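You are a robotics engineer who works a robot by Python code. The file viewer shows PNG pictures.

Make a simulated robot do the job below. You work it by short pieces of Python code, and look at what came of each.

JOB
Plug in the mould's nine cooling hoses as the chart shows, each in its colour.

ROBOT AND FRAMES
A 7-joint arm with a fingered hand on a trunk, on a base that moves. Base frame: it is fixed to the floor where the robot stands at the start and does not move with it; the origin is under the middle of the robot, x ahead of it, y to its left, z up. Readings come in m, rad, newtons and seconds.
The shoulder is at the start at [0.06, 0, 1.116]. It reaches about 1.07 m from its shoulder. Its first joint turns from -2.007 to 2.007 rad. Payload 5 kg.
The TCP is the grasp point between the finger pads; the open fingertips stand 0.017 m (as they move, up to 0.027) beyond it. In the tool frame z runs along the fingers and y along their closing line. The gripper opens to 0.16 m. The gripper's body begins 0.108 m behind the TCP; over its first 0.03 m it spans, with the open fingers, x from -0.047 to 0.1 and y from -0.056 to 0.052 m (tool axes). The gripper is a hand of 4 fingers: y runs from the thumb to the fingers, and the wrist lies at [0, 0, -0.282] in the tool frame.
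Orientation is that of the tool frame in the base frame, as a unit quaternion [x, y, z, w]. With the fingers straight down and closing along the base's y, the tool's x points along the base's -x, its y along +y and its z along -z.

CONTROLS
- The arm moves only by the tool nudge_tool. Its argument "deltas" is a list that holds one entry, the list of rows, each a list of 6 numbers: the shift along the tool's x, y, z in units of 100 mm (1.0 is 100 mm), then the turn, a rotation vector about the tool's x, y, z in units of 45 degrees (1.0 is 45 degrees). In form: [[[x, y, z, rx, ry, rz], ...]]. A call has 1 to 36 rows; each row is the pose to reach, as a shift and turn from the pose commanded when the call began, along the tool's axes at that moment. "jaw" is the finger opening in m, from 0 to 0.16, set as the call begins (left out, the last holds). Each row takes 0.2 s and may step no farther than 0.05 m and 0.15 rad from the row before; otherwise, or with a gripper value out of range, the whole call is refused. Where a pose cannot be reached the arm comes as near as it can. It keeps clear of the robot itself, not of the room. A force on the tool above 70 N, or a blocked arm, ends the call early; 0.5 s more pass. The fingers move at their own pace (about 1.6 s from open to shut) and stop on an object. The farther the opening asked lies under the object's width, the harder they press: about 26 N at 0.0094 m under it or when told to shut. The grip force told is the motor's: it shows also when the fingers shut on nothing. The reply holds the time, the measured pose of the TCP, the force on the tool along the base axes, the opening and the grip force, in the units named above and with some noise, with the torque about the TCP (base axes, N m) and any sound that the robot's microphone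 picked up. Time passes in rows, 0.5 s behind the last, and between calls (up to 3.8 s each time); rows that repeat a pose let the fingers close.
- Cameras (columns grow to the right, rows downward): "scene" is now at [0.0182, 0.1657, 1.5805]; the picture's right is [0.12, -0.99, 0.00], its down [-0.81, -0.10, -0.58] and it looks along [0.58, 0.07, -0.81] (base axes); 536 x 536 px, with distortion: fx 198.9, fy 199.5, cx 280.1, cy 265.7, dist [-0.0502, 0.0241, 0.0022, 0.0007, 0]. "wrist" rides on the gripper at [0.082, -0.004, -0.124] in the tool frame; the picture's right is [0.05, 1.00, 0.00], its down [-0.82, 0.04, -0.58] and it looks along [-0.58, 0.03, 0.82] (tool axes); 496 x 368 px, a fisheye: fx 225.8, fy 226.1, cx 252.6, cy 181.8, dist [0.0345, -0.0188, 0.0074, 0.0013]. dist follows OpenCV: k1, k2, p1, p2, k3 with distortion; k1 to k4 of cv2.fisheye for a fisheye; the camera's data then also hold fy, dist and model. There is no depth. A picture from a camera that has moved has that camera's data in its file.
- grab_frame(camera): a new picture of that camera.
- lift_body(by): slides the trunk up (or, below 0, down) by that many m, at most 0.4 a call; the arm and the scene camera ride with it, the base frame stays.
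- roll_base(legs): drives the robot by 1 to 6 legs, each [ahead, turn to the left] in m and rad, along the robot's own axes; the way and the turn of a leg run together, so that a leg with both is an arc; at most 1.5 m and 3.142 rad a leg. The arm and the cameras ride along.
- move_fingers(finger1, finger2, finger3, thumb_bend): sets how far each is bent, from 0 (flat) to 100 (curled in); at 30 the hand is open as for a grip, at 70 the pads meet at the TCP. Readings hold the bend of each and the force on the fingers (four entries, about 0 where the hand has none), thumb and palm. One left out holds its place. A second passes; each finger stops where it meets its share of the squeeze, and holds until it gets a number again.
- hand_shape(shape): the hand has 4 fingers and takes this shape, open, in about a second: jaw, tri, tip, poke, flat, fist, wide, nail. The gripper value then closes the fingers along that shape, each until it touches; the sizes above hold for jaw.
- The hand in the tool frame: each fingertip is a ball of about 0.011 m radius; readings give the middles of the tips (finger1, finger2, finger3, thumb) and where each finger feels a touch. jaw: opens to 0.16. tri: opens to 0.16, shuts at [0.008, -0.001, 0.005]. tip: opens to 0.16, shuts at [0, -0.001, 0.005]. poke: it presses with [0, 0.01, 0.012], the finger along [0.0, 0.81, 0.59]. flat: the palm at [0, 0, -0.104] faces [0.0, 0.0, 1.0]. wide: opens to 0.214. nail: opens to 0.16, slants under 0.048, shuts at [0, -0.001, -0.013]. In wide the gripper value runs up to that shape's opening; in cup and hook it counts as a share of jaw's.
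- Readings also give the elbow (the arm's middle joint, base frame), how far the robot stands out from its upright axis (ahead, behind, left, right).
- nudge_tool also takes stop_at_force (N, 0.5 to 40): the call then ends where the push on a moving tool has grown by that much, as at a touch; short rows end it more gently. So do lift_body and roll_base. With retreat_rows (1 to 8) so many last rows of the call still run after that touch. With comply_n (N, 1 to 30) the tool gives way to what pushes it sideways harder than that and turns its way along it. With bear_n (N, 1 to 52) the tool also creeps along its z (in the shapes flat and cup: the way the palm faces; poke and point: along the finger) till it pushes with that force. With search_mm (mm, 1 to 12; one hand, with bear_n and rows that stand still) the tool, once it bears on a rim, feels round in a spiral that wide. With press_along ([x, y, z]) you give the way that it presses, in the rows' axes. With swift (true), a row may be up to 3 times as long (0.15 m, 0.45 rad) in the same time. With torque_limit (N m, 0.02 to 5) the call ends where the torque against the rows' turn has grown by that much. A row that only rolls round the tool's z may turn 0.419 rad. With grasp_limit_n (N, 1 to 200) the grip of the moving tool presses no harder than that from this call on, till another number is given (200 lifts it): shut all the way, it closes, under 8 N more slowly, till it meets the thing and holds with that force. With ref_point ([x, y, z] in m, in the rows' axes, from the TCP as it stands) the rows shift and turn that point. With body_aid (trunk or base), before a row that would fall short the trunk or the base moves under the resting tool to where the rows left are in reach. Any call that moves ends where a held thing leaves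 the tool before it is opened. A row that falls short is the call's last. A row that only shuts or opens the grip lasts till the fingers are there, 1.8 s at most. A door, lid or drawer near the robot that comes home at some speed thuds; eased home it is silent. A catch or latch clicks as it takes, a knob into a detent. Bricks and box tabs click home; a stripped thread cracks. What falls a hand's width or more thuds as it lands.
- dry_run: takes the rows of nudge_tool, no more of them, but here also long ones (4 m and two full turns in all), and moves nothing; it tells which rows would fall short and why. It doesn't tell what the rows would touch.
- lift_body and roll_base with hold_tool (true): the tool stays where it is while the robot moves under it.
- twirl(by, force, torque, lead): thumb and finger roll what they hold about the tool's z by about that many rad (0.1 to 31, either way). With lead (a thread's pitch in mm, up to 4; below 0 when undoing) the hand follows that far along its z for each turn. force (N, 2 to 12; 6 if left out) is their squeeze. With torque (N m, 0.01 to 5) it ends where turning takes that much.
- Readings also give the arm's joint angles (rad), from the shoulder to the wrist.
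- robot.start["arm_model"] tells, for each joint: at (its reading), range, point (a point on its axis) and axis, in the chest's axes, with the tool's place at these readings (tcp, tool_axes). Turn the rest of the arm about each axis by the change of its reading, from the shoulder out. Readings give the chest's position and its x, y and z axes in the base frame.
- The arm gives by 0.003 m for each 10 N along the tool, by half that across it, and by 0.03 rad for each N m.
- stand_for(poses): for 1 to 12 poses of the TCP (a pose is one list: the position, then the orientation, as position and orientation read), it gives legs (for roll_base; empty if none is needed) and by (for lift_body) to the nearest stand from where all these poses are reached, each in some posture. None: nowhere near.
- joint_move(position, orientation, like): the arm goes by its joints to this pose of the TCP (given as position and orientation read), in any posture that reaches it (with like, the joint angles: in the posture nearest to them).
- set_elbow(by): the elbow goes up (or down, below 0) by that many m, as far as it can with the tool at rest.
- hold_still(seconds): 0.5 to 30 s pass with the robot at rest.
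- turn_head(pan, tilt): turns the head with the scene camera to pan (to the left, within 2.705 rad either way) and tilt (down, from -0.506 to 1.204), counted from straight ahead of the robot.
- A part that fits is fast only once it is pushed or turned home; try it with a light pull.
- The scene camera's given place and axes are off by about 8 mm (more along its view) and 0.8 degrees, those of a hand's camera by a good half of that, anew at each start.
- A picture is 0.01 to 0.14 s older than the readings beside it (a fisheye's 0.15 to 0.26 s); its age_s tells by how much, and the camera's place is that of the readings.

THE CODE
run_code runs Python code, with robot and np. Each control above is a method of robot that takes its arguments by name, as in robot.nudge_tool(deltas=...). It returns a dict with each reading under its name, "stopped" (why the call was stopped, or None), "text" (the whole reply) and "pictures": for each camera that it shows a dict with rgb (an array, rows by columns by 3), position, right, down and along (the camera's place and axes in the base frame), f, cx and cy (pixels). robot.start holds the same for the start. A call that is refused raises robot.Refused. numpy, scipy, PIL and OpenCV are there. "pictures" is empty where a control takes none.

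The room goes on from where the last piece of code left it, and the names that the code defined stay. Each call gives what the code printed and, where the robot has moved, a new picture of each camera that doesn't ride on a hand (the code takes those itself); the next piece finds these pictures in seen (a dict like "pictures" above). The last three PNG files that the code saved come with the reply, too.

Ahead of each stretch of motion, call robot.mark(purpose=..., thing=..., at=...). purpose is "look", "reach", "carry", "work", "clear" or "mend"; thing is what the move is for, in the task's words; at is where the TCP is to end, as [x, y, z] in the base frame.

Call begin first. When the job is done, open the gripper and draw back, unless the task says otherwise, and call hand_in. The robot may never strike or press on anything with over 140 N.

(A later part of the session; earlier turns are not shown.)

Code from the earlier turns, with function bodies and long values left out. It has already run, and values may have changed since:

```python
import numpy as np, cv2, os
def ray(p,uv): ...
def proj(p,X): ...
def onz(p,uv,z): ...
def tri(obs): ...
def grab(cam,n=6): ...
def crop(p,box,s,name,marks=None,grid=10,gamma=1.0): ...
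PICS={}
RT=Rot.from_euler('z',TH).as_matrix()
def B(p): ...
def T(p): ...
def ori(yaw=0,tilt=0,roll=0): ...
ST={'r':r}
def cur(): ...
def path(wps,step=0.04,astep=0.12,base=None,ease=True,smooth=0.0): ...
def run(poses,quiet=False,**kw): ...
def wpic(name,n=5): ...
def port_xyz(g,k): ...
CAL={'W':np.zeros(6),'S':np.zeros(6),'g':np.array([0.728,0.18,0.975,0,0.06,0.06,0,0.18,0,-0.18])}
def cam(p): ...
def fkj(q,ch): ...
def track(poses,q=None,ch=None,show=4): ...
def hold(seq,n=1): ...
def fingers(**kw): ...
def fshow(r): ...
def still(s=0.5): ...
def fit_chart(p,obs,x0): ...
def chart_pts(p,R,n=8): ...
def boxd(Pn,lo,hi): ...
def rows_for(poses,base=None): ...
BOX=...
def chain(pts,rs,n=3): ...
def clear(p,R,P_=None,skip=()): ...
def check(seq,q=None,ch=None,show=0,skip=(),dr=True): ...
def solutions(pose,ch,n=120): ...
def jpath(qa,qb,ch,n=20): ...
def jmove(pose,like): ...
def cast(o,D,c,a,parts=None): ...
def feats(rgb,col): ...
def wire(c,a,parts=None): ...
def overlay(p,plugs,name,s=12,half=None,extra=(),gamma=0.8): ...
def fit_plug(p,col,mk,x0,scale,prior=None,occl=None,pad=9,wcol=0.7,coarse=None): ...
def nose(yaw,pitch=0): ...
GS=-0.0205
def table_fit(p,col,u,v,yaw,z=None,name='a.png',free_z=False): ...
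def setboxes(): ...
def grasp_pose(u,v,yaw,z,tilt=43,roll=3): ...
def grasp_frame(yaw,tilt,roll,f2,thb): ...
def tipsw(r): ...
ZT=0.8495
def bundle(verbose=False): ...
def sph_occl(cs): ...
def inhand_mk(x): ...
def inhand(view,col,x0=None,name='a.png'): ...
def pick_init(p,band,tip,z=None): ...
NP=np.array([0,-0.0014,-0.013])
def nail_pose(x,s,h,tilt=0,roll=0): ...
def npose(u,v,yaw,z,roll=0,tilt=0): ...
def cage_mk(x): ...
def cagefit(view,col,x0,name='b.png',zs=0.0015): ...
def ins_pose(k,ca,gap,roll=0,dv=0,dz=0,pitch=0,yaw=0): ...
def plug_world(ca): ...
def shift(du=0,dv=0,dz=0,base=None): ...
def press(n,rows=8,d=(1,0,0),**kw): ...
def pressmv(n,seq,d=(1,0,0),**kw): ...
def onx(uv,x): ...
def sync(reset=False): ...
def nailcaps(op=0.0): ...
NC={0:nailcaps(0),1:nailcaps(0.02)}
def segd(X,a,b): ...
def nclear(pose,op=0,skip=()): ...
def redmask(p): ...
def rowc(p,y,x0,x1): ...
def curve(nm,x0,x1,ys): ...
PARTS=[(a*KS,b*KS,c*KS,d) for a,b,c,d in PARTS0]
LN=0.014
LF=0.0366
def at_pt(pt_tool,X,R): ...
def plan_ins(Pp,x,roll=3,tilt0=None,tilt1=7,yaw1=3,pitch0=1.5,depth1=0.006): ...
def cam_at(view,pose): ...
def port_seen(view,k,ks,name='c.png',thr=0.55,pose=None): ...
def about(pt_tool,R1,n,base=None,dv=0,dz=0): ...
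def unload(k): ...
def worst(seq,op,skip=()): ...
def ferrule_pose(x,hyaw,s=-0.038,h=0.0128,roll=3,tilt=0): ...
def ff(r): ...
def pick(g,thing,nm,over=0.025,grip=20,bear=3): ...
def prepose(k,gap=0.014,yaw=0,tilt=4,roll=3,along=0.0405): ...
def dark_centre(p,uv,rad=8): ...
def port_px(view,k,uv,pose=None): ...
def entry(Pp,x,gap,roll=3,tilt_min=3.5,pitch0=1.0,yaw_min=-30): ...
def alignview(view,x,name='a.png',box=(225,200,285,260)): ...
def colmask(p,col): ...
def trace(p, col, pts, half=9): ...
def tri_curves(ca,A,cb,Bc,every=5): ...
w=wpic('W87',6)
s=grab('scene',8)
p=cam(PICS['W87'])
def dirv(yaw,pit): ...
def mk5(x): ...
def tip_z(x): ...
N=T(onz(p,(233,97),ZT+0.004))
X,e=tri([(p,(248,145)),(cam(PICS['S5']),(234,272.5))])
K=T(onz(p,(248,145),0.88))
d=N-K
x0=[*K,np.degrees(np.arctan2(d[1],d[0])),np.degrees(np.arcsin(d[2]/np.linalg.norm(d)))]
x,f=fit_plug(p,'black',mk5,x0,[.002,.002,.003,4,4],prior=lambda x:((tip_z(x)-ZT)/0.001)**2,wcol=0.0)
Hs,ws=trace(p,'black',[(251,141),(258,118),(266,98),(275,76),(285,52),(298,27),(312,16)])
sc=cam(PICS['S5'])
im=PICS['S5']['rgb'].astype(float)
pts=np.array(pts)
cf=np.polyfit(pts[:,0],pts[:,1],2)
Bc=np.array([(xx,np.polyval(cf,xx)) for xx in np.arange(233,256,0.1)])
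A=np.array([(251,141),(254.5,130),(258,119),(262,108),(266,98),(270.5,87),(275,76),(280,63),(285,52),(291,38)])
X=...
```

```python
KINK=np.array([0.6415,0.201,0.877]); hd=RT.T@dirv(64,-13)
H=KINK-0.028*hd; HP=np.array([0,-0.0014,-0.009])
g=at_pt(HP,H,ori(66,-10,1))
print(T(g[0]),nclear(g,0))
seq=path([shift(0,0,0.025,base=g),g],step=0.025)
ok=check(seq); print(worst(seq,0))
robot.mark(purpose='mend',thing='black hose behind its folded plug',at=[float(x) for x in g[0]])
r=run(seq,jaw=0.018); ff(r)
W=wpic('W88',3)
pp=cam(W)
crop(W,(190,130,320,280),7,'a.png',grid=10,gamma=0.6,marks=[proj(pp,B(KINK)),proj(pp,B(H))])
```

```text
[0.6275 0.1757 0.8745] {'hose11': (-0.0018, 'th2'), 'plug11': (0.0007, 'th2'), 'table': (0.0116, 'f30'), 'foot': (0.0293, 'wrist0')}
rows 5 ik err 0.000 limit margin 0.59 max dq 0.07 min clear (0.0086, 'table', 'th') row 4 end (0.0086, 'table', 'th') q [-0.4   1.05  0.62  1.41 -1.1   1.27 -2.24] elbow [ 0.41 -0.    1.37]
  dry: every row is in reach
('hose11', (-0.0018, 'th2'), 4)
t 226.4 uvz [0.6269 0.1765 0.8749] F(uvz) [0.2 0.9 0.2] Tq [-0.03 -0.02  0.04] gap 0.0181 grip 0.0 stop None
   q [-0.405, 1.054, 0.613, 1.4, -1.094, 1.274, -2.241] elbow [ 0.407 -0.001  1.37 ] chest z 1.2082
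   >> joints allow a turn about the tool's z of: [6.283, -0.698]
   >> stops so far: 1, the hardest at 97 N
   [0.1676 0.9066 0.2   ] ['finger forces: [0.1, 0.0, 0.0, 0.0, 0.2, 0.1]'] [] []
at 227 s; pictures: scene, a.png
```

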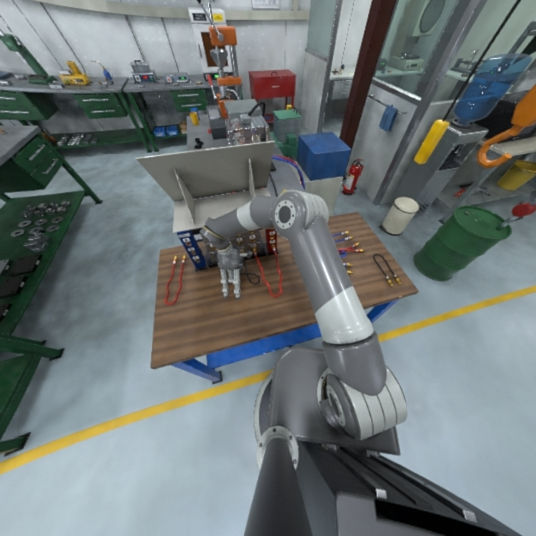

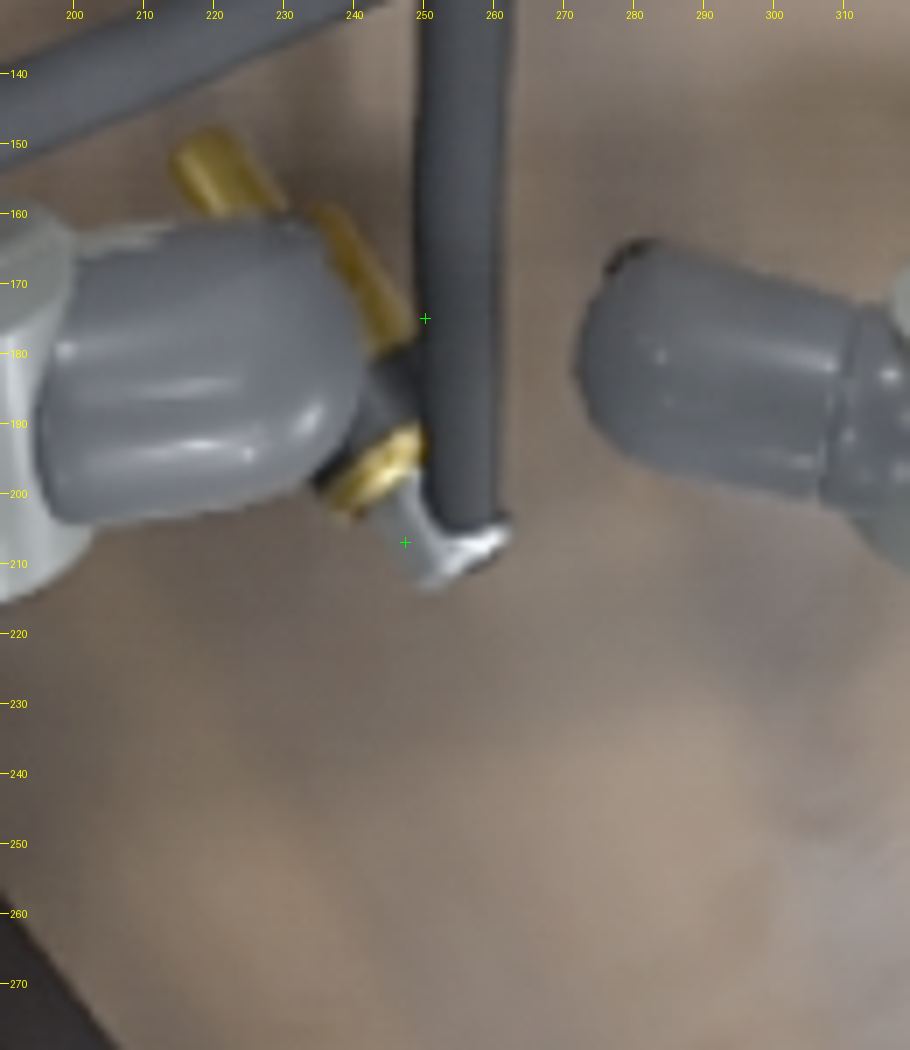

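```python
r=run(hold([ST['cmd']],1),jaw=0.0,grasp_limit_n=10); ff(r)
R1=ori(72,-10,1)
K1=KINK+np.array([0.012,0.040,0]); K1[2]=0.909
up=at_pt(HP+np.array([-0.028,0,0]),K1,R1)
seq=hold(path([shift(0,0.005,0.02),up],step=0.02),2)
print(worst(seq,0),nclear(up,0))
robot.mark(purpose='mend',thing='black hose: unfold its plug',at=[float(x) for x in up[0]])
r=run(seq); ff(r)
W=wpic('W89',3)
crop(W,(150,100,370,300),5,'a.png',grid=10,gamma=0.6)
```

```text
t 228.2 uvz [0.6268 0.1765 0.875 ] F(uvz) [-0.1  0.2  0.5] Tq [ 0.01 -0.   -0.01] gap 0.0027 grip 4.3 stop None
   q [-0.405, 1.054, 0.613, 1.401, -1.093, 1.274, -2.241] elbow [ 0.407 -0.001  1.37 ] chest z 1.2082
   >> joints allow a turn about the tool's z of: [6.283, -0.698]
   >> stops so far: 1, the hardest at 97 N
   [-0.2119  0.5245  0.3   ] ['finger forces: [0.0, 0.0, 0.1, 0.1, 0.2, 0.0]'] [] []
('hose11', (0.001, 'th1'), 0) {'mould': (0.0144, 'th2'), 'top': (0.0193, 'body0'), 'foot': (0.0201, 'wrist0'), 'chart': (0.0272, 'wrist0')}
t 230.1 uvz [0.6426 0.2135 0.9051] F(uvz) [-0.9 -0.2 -0.4] Tq [-0.02 -0.01 -0.05] gap 0.0016 grip 7.5 stop None
   q [-0.478, 1.056, 0.62, 1.293, -1.107, 1.374, -2.375] elbow [0.407 0.025 1.373] chest z 1.2082
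   >> joints allow a turn about the tool's z of: [6.283, -0.524]
   >> stops so far: 1, the hardest at 97 N
   [-0.6947 -0.3569 -1.    ] ['finger forces: [0.0, 0.1, 0.0, 0.1, 0.0, 0.0]'] [] []
at 231 s; pictures: scene, a.png
```

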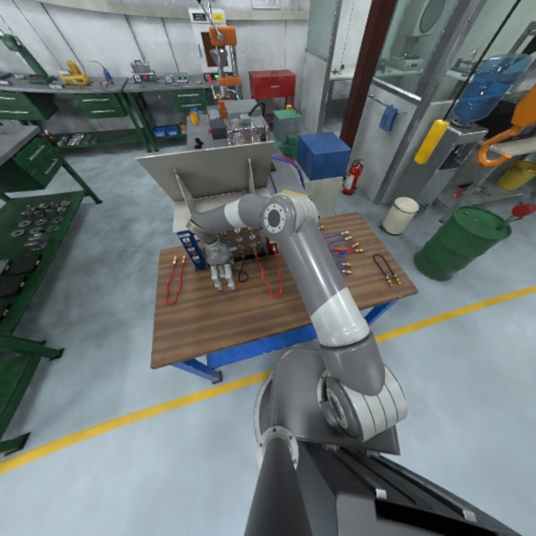

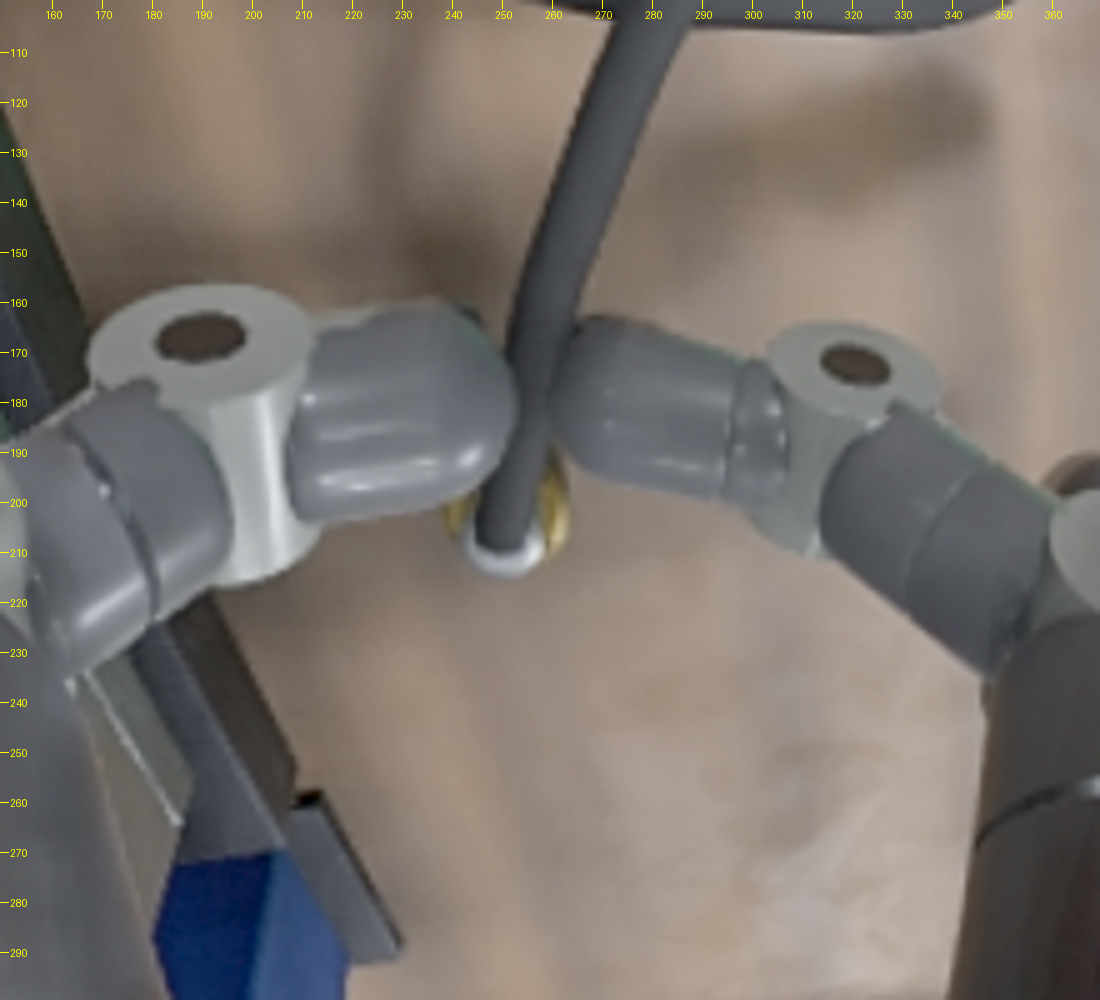

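```python
kp=HP+np.array([-0.026,0,0])
K0=T(ST['cmd'][0]+ST['cmd'][1]@kp); print(K0)
K2=np.array([0.6405,0.199,0.873])
seq=[]
for f_,z_ in [(0.0,0.904),(0.05,0.900),(0.16,0.8975),(0.33,0.894),(0.52,0.889),(0.70,0.8835),(0.86,0.878),(0.96,0.8745),(1,0.873)]:
    Kx=K0+(K2-K0)*f_; Kx[2]=z_
    seq.append(at_pt(kp,Kx,ori(72-6*f_,-10-3*f_,1)))
print(worst(seq,0))
robot.mark(purpose='mend',thing='black hose: lay its plug in line',at=[float(x) for x in seq[-1][0]])
r=run(seq); ff(r)
W=wpic('W90',3)
crop(W,(150,100,370,300),5,'a.png',grid=10,gamma=0.6)
```

```text
[0.6529 0.2391 0.9093]
('hose11', (-0.0027, 'th2'), 8)
t 234.0 uvz [0.6268 0.1752 0.8704] F(uvz) [-0.5  0.9  0.3] Tq [-0.08 -0.03  0.04] gap 0.0019 grip 10.2 stop None
   q [-0.438, 1.075, 0.593, 1.361, -1.117, 1.333, -2.26] elbow [0.41  0.011 1.363] chest z 1.2064
   >> touch: [-, -, -, [0.0085, -0.073, -0.0455]]
   >> joints allow a turn about the tool's z of: [6.283, -0.698]
   >> stops so far: 1, the hardest at 97 N
   [-0.502   0.8649  0.3   ] ['finger forces: [0.1, 0.0, 0.1, 0.0, 1.1, 0.1]'] ['touch: [-, -, -, [0.0085, -0.073, -0.0455]]'] []
at 234 s; pictures: scene, a.png
```

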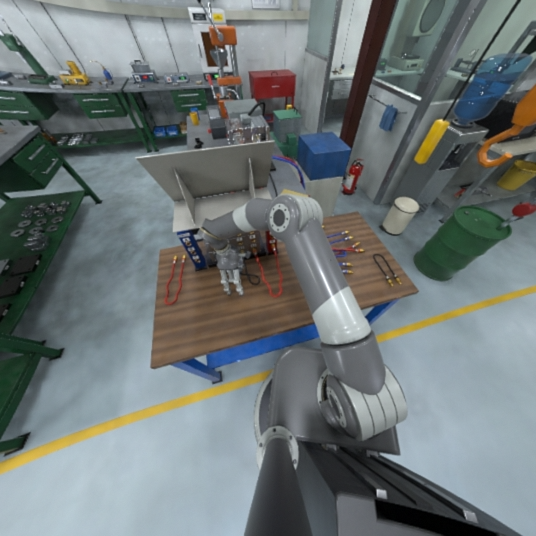

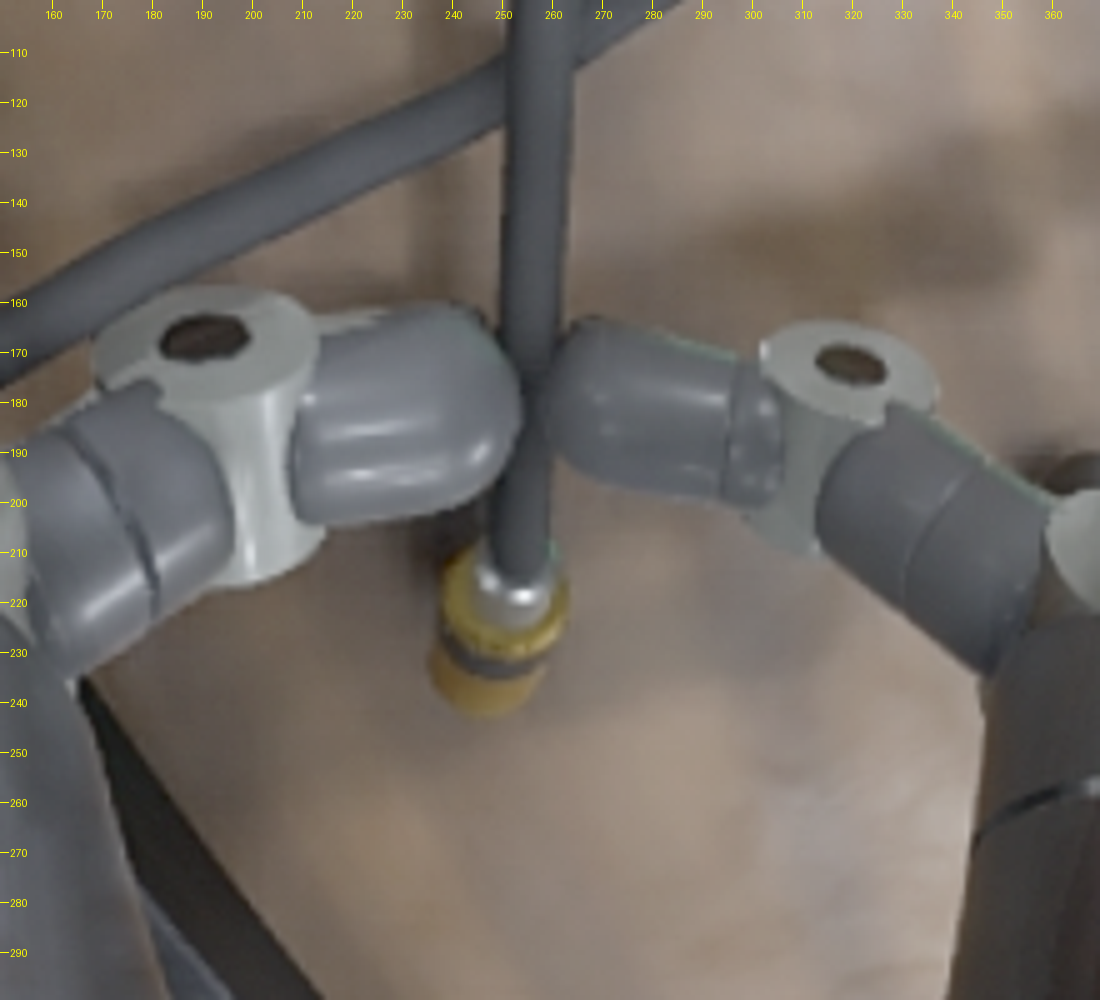

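```python
p0,R0=ST['cmd']
nx=(p0+R0@np.array([-0.013,0,-0.002]),R0)
robot.mark(purpose='reach',thing='free plug of the black hose',at=[float(x) for x in nx[0]])
r=run([ST['cmd'],ST['cmd']]+path([nx],step=0.008),jaw=0.014); ff(r)
W=wpic('W91',4)
crop(W,(190,130,320,270),8,'a.png',grid=10,gamma=0.6)
```

```text
t 235.9 uvz [0.6337 0.186  0.8688] F(uvz) [ 0.1 -0.3 -0.3] Tq [ 0.01 -0.02  0.01] gap 0.0155 grip 0.1 stop None
   q [-0.464, 1.098, 0.588, 1.312, -1.115, 1.356, -2.274] elbow [0.413 0.023 1.354] chest z 1.2064
   >> joints allow a turn about the tool's z of: [6.283, -0.698]
   >> stops so far: 1, the hardest at 97 N
   [ 0.106  -0.2622 -0.3   ] ['finger forces: [0.1, 0.0, 0.0, 0.1, 0.0, 0.0]'] [] []
at 236 s; pictures: scene, a.png
```

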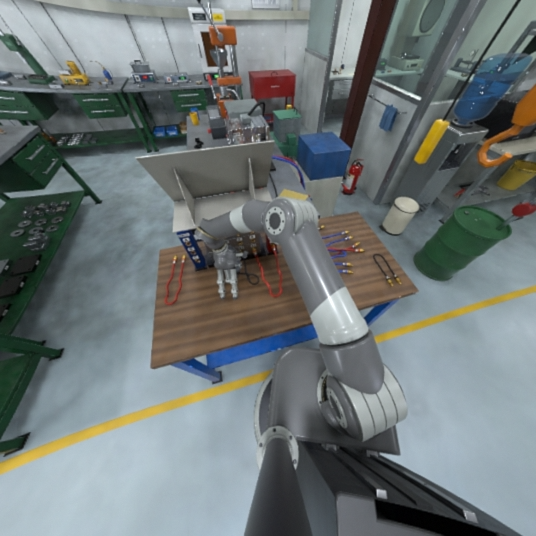

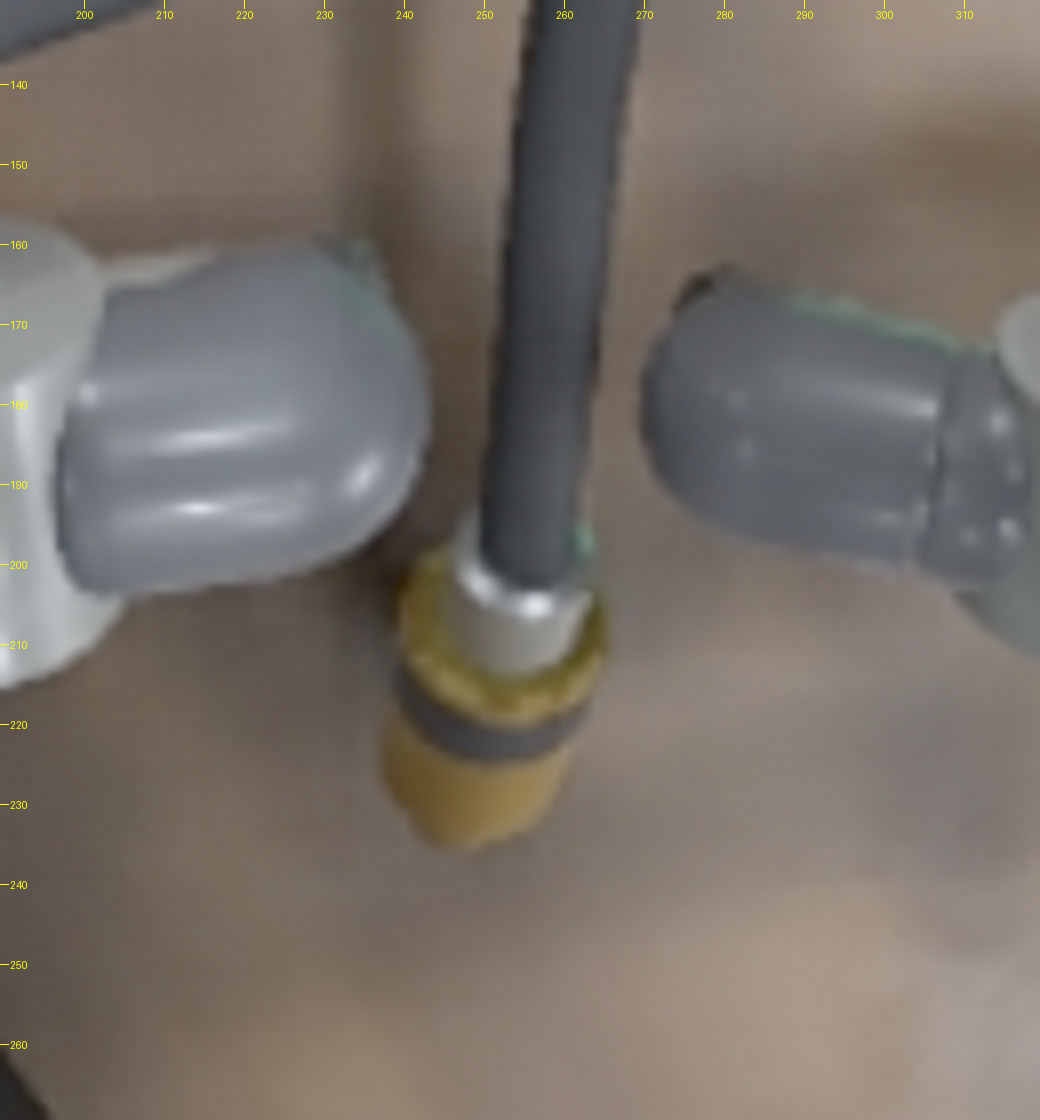

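```python
def fit5(view,col,kpx,yaw,pit,kz,name='a.png',table=True,pose=None,wcol=None):
    pz=pose or PICS[view]['tool']; c=cam_at(view,pz); K=T(onz(c,kpx,kz))
    t=np.array(PICS[view]['tips'])@pz[1].T+pz[0]
    oc=sph_occl([(t[1],0.0098),(t[3],0.0128)])
    x,f=fit_plug(c,col,mk5,[*K,yaw,pit],[.0015,.0015,.002,4,4],prior=(lambda x:((tip_z(x)-ZT)/0.001)**2) if table else None,wcol=(0.0 if col=='black' else 0.7) if wcol is None else wcol,occl=oc,pad=5)
    overlay(c,[mk5(x)],name,gamma=0.6); kt=pz[1].T@(B(x[:3])-pz[0]); a=pz[1].T@mk5(x)[1]
    print('kink',x[:3],'yaw %.1f pitch %.1f cost %.0f tipz %.4f'%(x[3],x[4],f,tip_z(x)),'in tool',kt,'axis',a.round(2)); return x
x=fit5('W91','black',(255,198),58,-27,0.876)
x2=fit5('W91','black',(255,198),58,-27,0.876,table=False,name='b.png')
print(T(cur()[0]),T(ST['cmd'][0]))
```

```text
kink [0.6398 0.2012 0.8791] yaw 59.8 pitch -31.6 cost 24 tipz 0.8491 in tool [-0.0136  0.0009 -0.0137] axis [-0.94 -0.1   0.32]
kink [0.6406 0.2029 0.8755] yaw 60.3 pitch -31.0 cost 25 tipz 0.8460 in tool [-0.0162  0.0008 -0.0107] axis [-0.95 -0.09  0.31]
[0.6337 0.186  0.8688] [0.6334 0.1866 0.8691]
at 236 s; pictures: a.png, b.png
```

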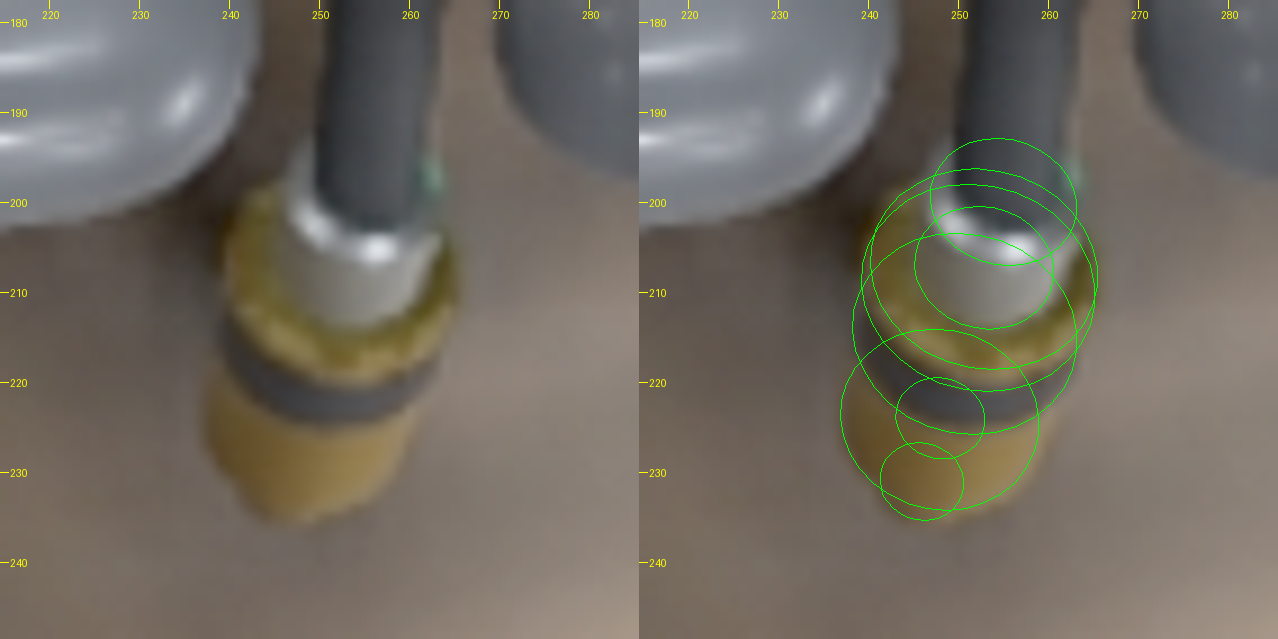

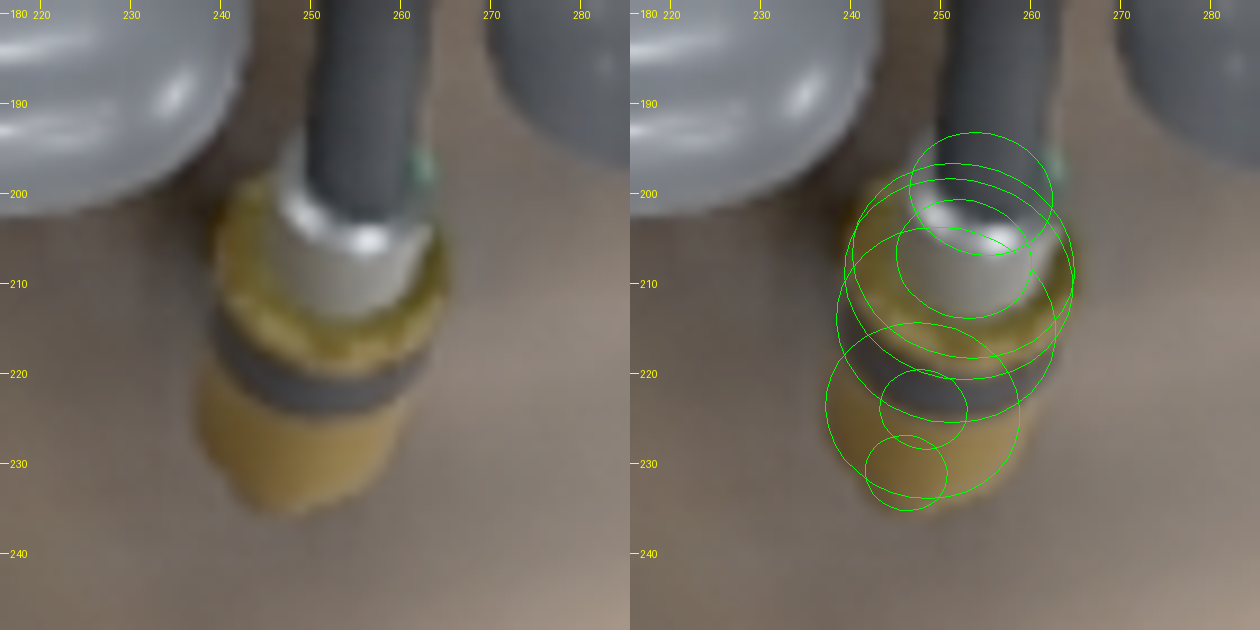

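```python
KK=np.array([0.6398,0.2008,0.8785])
for o in [(66,-13,1),(66,-17,0),(70,-18,-1),(72,-20,-2),(68,-20,-3),(75,-22,-2),(72,-24,-4)]:
    g=at_pt(np.array([-0.001,-0.0005,-0.0095]),KK,ori(*o)); print(o,nclear(g,0))
print(BOX)
```

```text
(66, -13, 1) {'table': (0.0051, 'f30'), 'foot': (0.0127, 'wrist0'), 'top': (0.0156, 'wrist0'), 'mould': (0.0161, 'body0')}
(66, -17, 0) {'table': (0.0014, 'f30'), 'foot': (0.009, 'wrist0'), 'top': (0.0122, 'wrist0'), 'mould': (0.0144, 'body0')}
(70, -18, -1) {'table': (-0.0009, 'f30'), 'foot': (0.0164, 'wrist0'), 'mould': (0.0191, 'th2'), 'top': (0.0191, 'wrist0')}
(72, -20, -2) {'table': (-0.0036, 'f30'), 'mould': (0.019, 'th2'), 'foot': (0.0203, 'wrist0'), 'top': (0.0227, 'wrist0')}
(68, -20, -3) {'table': (-0.0055, 'f30'), 'foot': (0.0182, 'wrist0'), 'mould': (0.02, 'body0'), 'top': (0.0207, 'wrist0')}
(75, -22, -2) {'table': (-0.0045, 'f30'), 'mould': (0.0184, 'th2'), 'foot': (0.0223, 'wrist0'), 'top': (0.0246, 'wrist0')}
(72, -24, -4) {'table': (-0.0089, 'f30'), 'mould': (0.0195, 'th2'), 'foot': (0.0223, 'wrist0'), 'top': (0.0246, 'wrist0')}
{'table': ([0.32, -0.63, 0.8], [0.92, 0.57, 0.8495]), 'mould': ([np.float64(0.7350853546092486), 0.054, 0.85], [0.9, 0.294, 1.085]), 'top': ([np.float64(0.7250853546092486), 0.025, 1.085], [0.9, 0.324, 1.108]), 'bot': ([np.float64(0.7230853546092486), 0.025, 0.85], [0.9, 0.324, 0.872]), 'red': ([np.float64(0.7350853546092486), -0.036, 0.85], [0.785, 0.014, 1.097]), 'blue': ([np.float64(0.7350853546092486), 0.334, 0.85], [0.785, 0.384, 1.097]), 'foot': ([0.724, -0.04, 1.115], [0.92, 0.39, 1.125]), 'chart': ([0.735, -0.04, 1.115], [0.92, 0.39, 1.39])}
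at 236 s; pictures: none, as the robot has not moved
```

```python
g=at_pt(np.array([-0.001,-0.0003,-0.0095]),KK,ori(65,-14,1.5))
print(nclear(g,0))
robot.mark(purpose='reach',thing='free plug of the black hose',at=[float(x) for x in g[0]])
r=run(path([g],step=0.008)); ff(r)
W=wpic('W92',4)
x=fit5('W92','black',(255,181),60,-31,0.8785)
```

```text
{'table': (0.0055, 'f30'), 'foot': (0.0076, 'wrist0'), 'top': (0.0109, 'wrist0'), 'mould': (0.0131, 'body0')}
t 237.1 uvz [0.6378 0.1971 0.8705] F(uvz) [1.2 0.6 0. ] Tq [-0.01  0.02  0.  ] gap 0.0149 grip 0.0 stop None
   q [-0.499, 1.124, 0.576, 1.243, -1.115, 1.412, -2.297] elbow [0.414 0.034 1.344] chest z 1.2064
   >> joints allow a turn about the tool's z of: [6.283, -0.698]
   >> stops so far: 1, the hardest at 97 N
   [1.2192 0.5688 0.    ] ['finger forces: [0.1, 0.1, 0.0, 0.1, 0.0, 0.0]'] [] []
kink [0.6391 0.1995 0.8788] yaw 60.5 pitch -30.8 cost 33 tipz 0.8494 in tool [-0.0007  0.     -0.0087] axis [-0.95 -0.08  0.29]
at 237 s; pictures: scene, a.png
```

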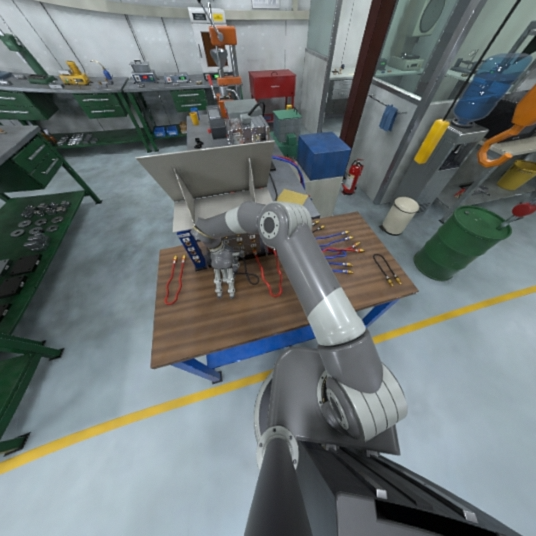

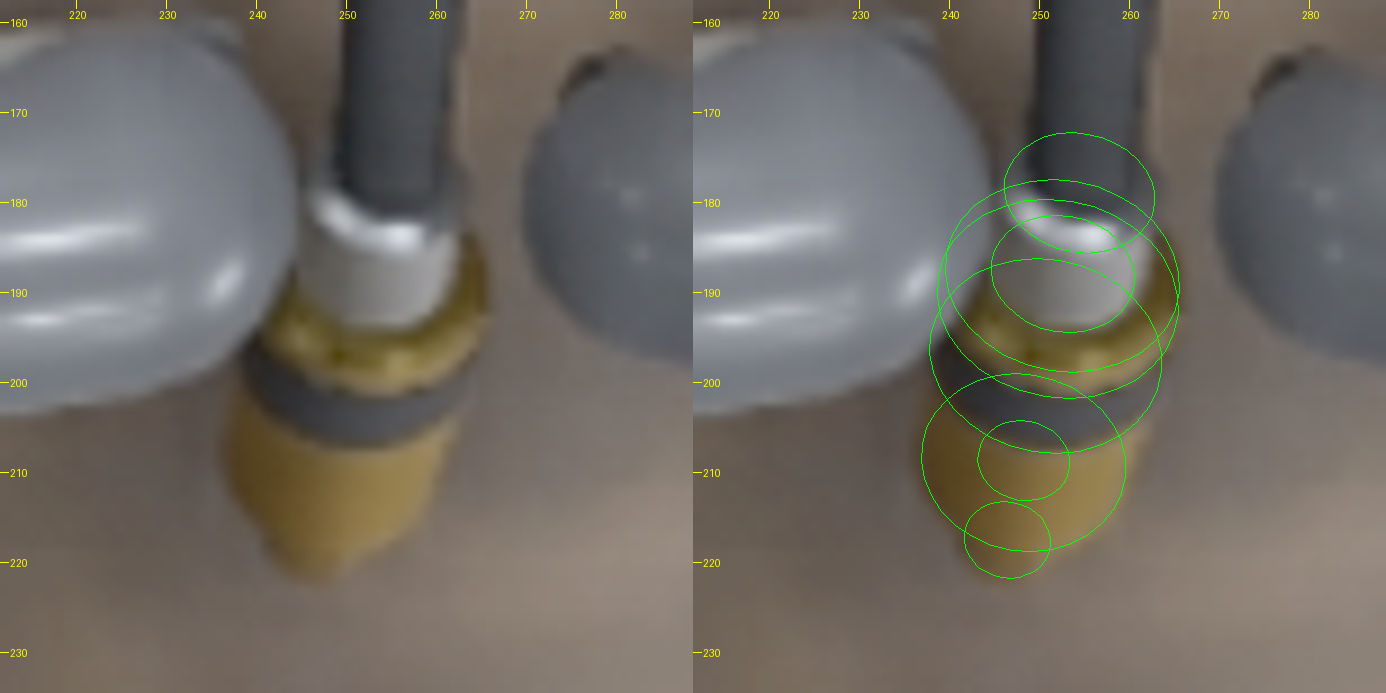

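```python
r=run(hold([ST['cmd']],2),jaw=0.0,grasp_limit_n=20); ff(r)
W=wpic('W93',4)
x=cagefit('W93','black',[-0.001,-0.0085,0.040,10,0])
print(r['fingertips'])
```

```text
t 238.8 uvz [0.6377 0.1971 0.8704] F(uvz) [ 0.1  0.  -0.1] Tq [0.04 0.01 0.  ] gap 0.0045 grip 9.1 stop None
   q [-0.499, 1.124, 0.576, 1.243, -1.115, 1.412, -2.297] elbow [0.414 0.032 1.345] chest z 1.2064
   >> touch: [-, [-0.0026, 0.0055, -0.0091], -, [-0.0009, -0.0057, -0.0098]]
   >> joints allow a turn about the tool's z of: [6.283, -0.698]
   >> stops so far: 1, the hardest at 97 N
   [ 1.0013 -0.9682 -0.6   ] ['finger forces: [0.1, 5.7, 0.0, 0.0, 7.9, 0.0]'] ['touch: [-, [-0.0026, 0.0055, -0.0091], -, [-0.0009, -0.0057, -0.0098]]'] []
cage: y 0.0008 z -0.0089 along 0.0374 pitch 15.9 yaw -8.4 cost 193
[[0.0298, 0.1006, 0.0028], [-0.0002, 0.0111, -0.0113], [-0.0305, 0.1008, 0.0018], [0.0002, -0.0164, -0.0136]]
at 239 s; pictures: scene, b.png
```

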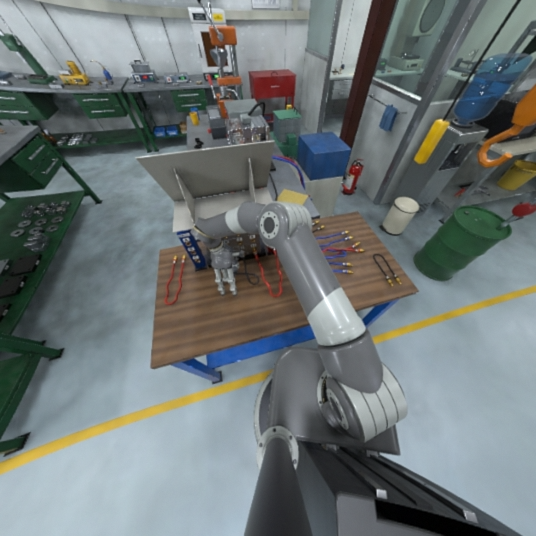

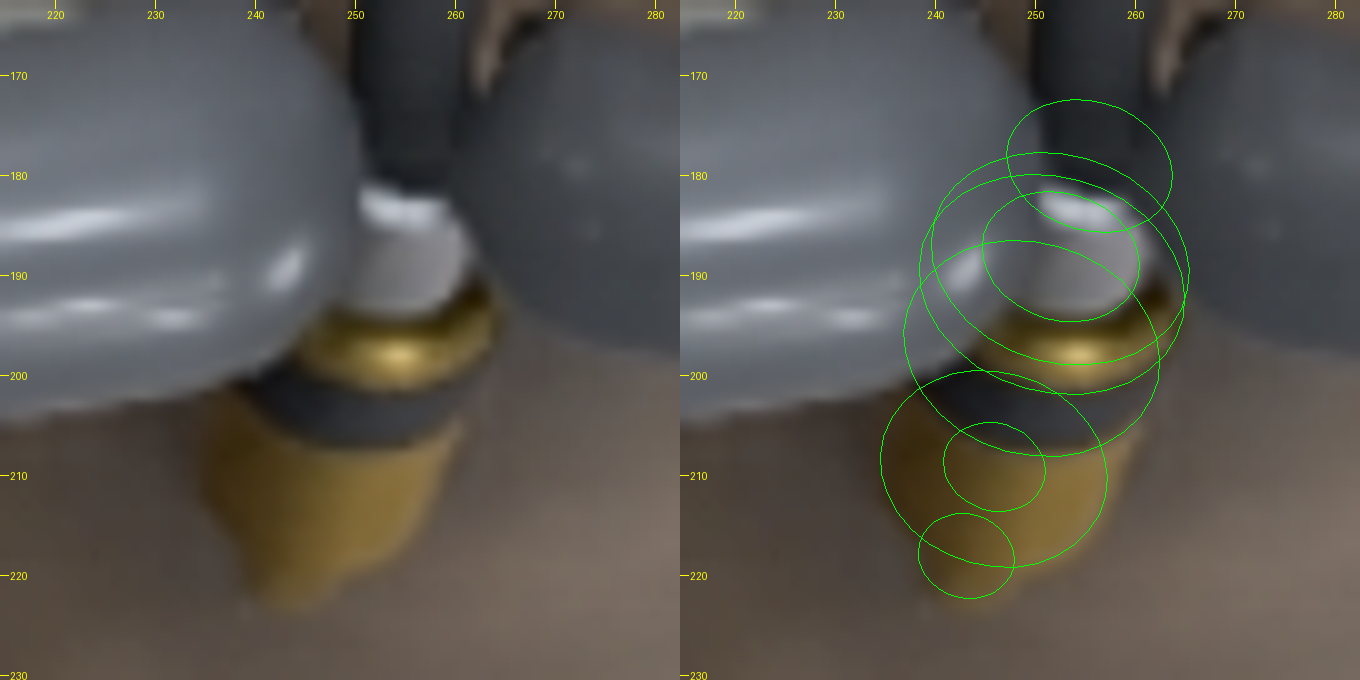

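```python
pp8=prepose('8',gap=0.016,yaw=7,tilt=15,roll=3,along=0.039)
print(T(pp8[0]),nclear(pp8,0))
mid=(B([0.628,0.185,0.905]),ori(55,0,2))
seq=path([shift(-0.002,-0.002,0.012),mid],step=0.014,astep=0.07)
print(len(seq),worst(seq,0))
robot.mark(purpose='carry',thing='black hose to port 8',at=[float(x) for x in pp8[0]])
r=run(seq); ff(r)
W=wpic('W94',4)
x=cagefit('W94','black',[0.0,-0.0088,0.0385,14,-5])
```

```text
[0.6677 0.0788 0.9535] {'hose12': (0.0361, 'f20'), 'top': (0.0368, 'body0'), 'hose11': (0.0378, 'f10'), 'mould': (0.0407, 'f30')}
7 ('hose11', (0.003, 'th1'), 6)
t 240.7 uvz [0.6281 0.1851 0.905 ] F(uvz) [0.8 0.4 0. ] Tq [-0.01  0.04  0.  ] gap 0.0045 grip 8.5 stop None
   q [-0.271, 0.963, 0.7, 1.539, -0.979, 1.079, -2.026] elbow [ 0.388 -0.043  1.403] chest z 1.2064
   >> touch: [-, [-0.0026, 0.0047, -0.0089], -, [-0.0019, -0.0065, -0.009]]
   >> joints allow a turn about the tool's z of: [6.283, -1.047]
   >> stops so far: 1, the hardest at 97 N
   [0.8258 0.4099 0.    ] ['finger forces: [0.0, 6.0, 0.1, 0.0, 6.8, 0.1]'] ['touch: [-, [-0.0026, 0.0047, -0.0089], -, [-0.0019, -0.0065, -0.009]]'] []
cage: y -0.0006 z -0.0099 along 0.0358 pitch 16.5 yaw -6.0 cost 190
at 241 s; pictures: scene, b.png
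```

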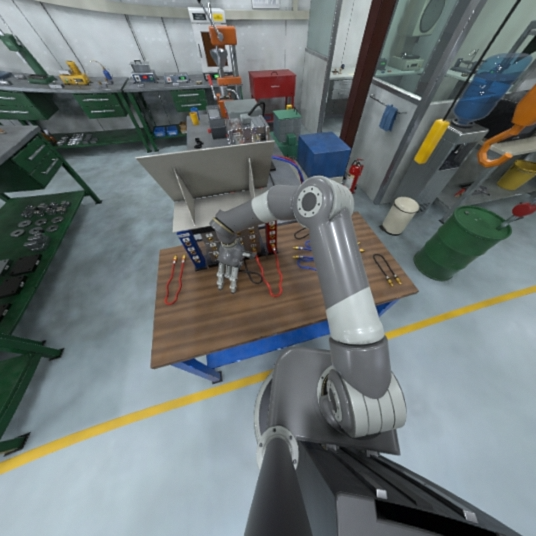

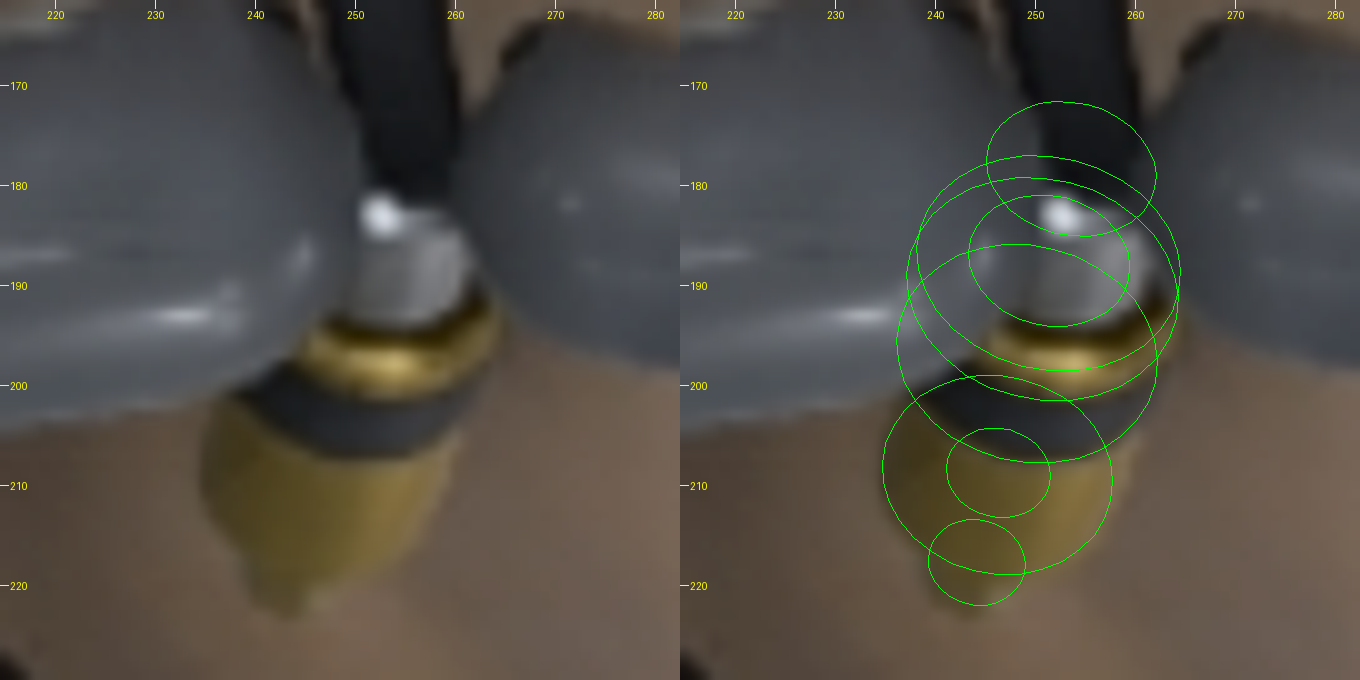

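```python
xg=np.array([0.0,-0.0090,0.0373,16,-7])
c_,a_=cage_mk(xg); nt=c_+LN*a_
P8=T(port_xyz(CAL['g'],'8'))
pre=entry(P8,xg,0.016)
print(T(pre[0]),nclear(pre,0))
m1=(B([0.628,0.160,0.945]),ori(35,9,3)); m2=(B([0.645,0.095,0.966]),ori(13,15,3))
seq=path([m1,m2,pre],step=0.025,astep=0.10,smooth=2.5)
ok=check(seq); print(worst(seq,0))
if ok:
    r=run(hold(seq,1)); ff(r); print(sync(True))
    W=wpic('W95',5)
    x=cagefit('W95','black',xg)
    crop(W,(0,0,496,368),2.4,'a.png',grid=20,gamma=0.7)
```

```text
entry yaw 7.1 tilt 17.4; plug yaw -0.0 pitch 1.0
[0.6681 0.0845 0.965 ] {'mould': (0.0409, 'f30'), 'top': (0.0414, 'body0'), 'foot': (0.0448, 'body0'), 'hose12': (0.048, 'f20')}
rows 11 ik err 0.000 limit margin 0.72 max dq 0.10 min clear (0.0336, 'mould', 'f3') row 10 end (0.0336, 'mould', 'f3') q [-0.11  0.68  0.58  1.83 -0.82  0.57 -1.15] elbow [ 0.32 -0.08  1.49]
  dry: every row is in reach
('hose11', (0.0017, 'th1'), 0)
t 243.5 uvz [0.6677 0.0841 0.964 ] F(uvz) [ 0.2  0.1 -0.6] Tq [-0.01  0.    0.04] gap 0.0026 grip 8.5 stop None
   q [-0.101, 0.681, 0.588, 1.831, -0.845, 0.581, -1.129] elbow [ 0.319 -0.082  1.488] chest z 1.2068
   >> touch: [-, [-0.003, 0.0054, -0.0087], -, [-0.0018, -0.0062, -0.0077]]
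   >> joints allow a turn about the tool's z of: [5.76, -2.094]
   >> stops so far: 1, the hardest at 97 N
   [ 0.1702  0.145  -0.6   ] ['finger forces: [0.0, 6.1, 0.0, 0.0, 8.2, 0.1]'] ['touch: [-, [-0.003, 0.0054, -0.0087], -, [-0.0018, -0.0062, -0.0077]]'] []
[-0.0003 -0.0004 -0.001 ]
cage: y 0.0009 z -0.0090 along 0.0375 pitch 17.1 yaw -12.1 cost 562
at 243 s; pictures: scene, b.png, a.png
```

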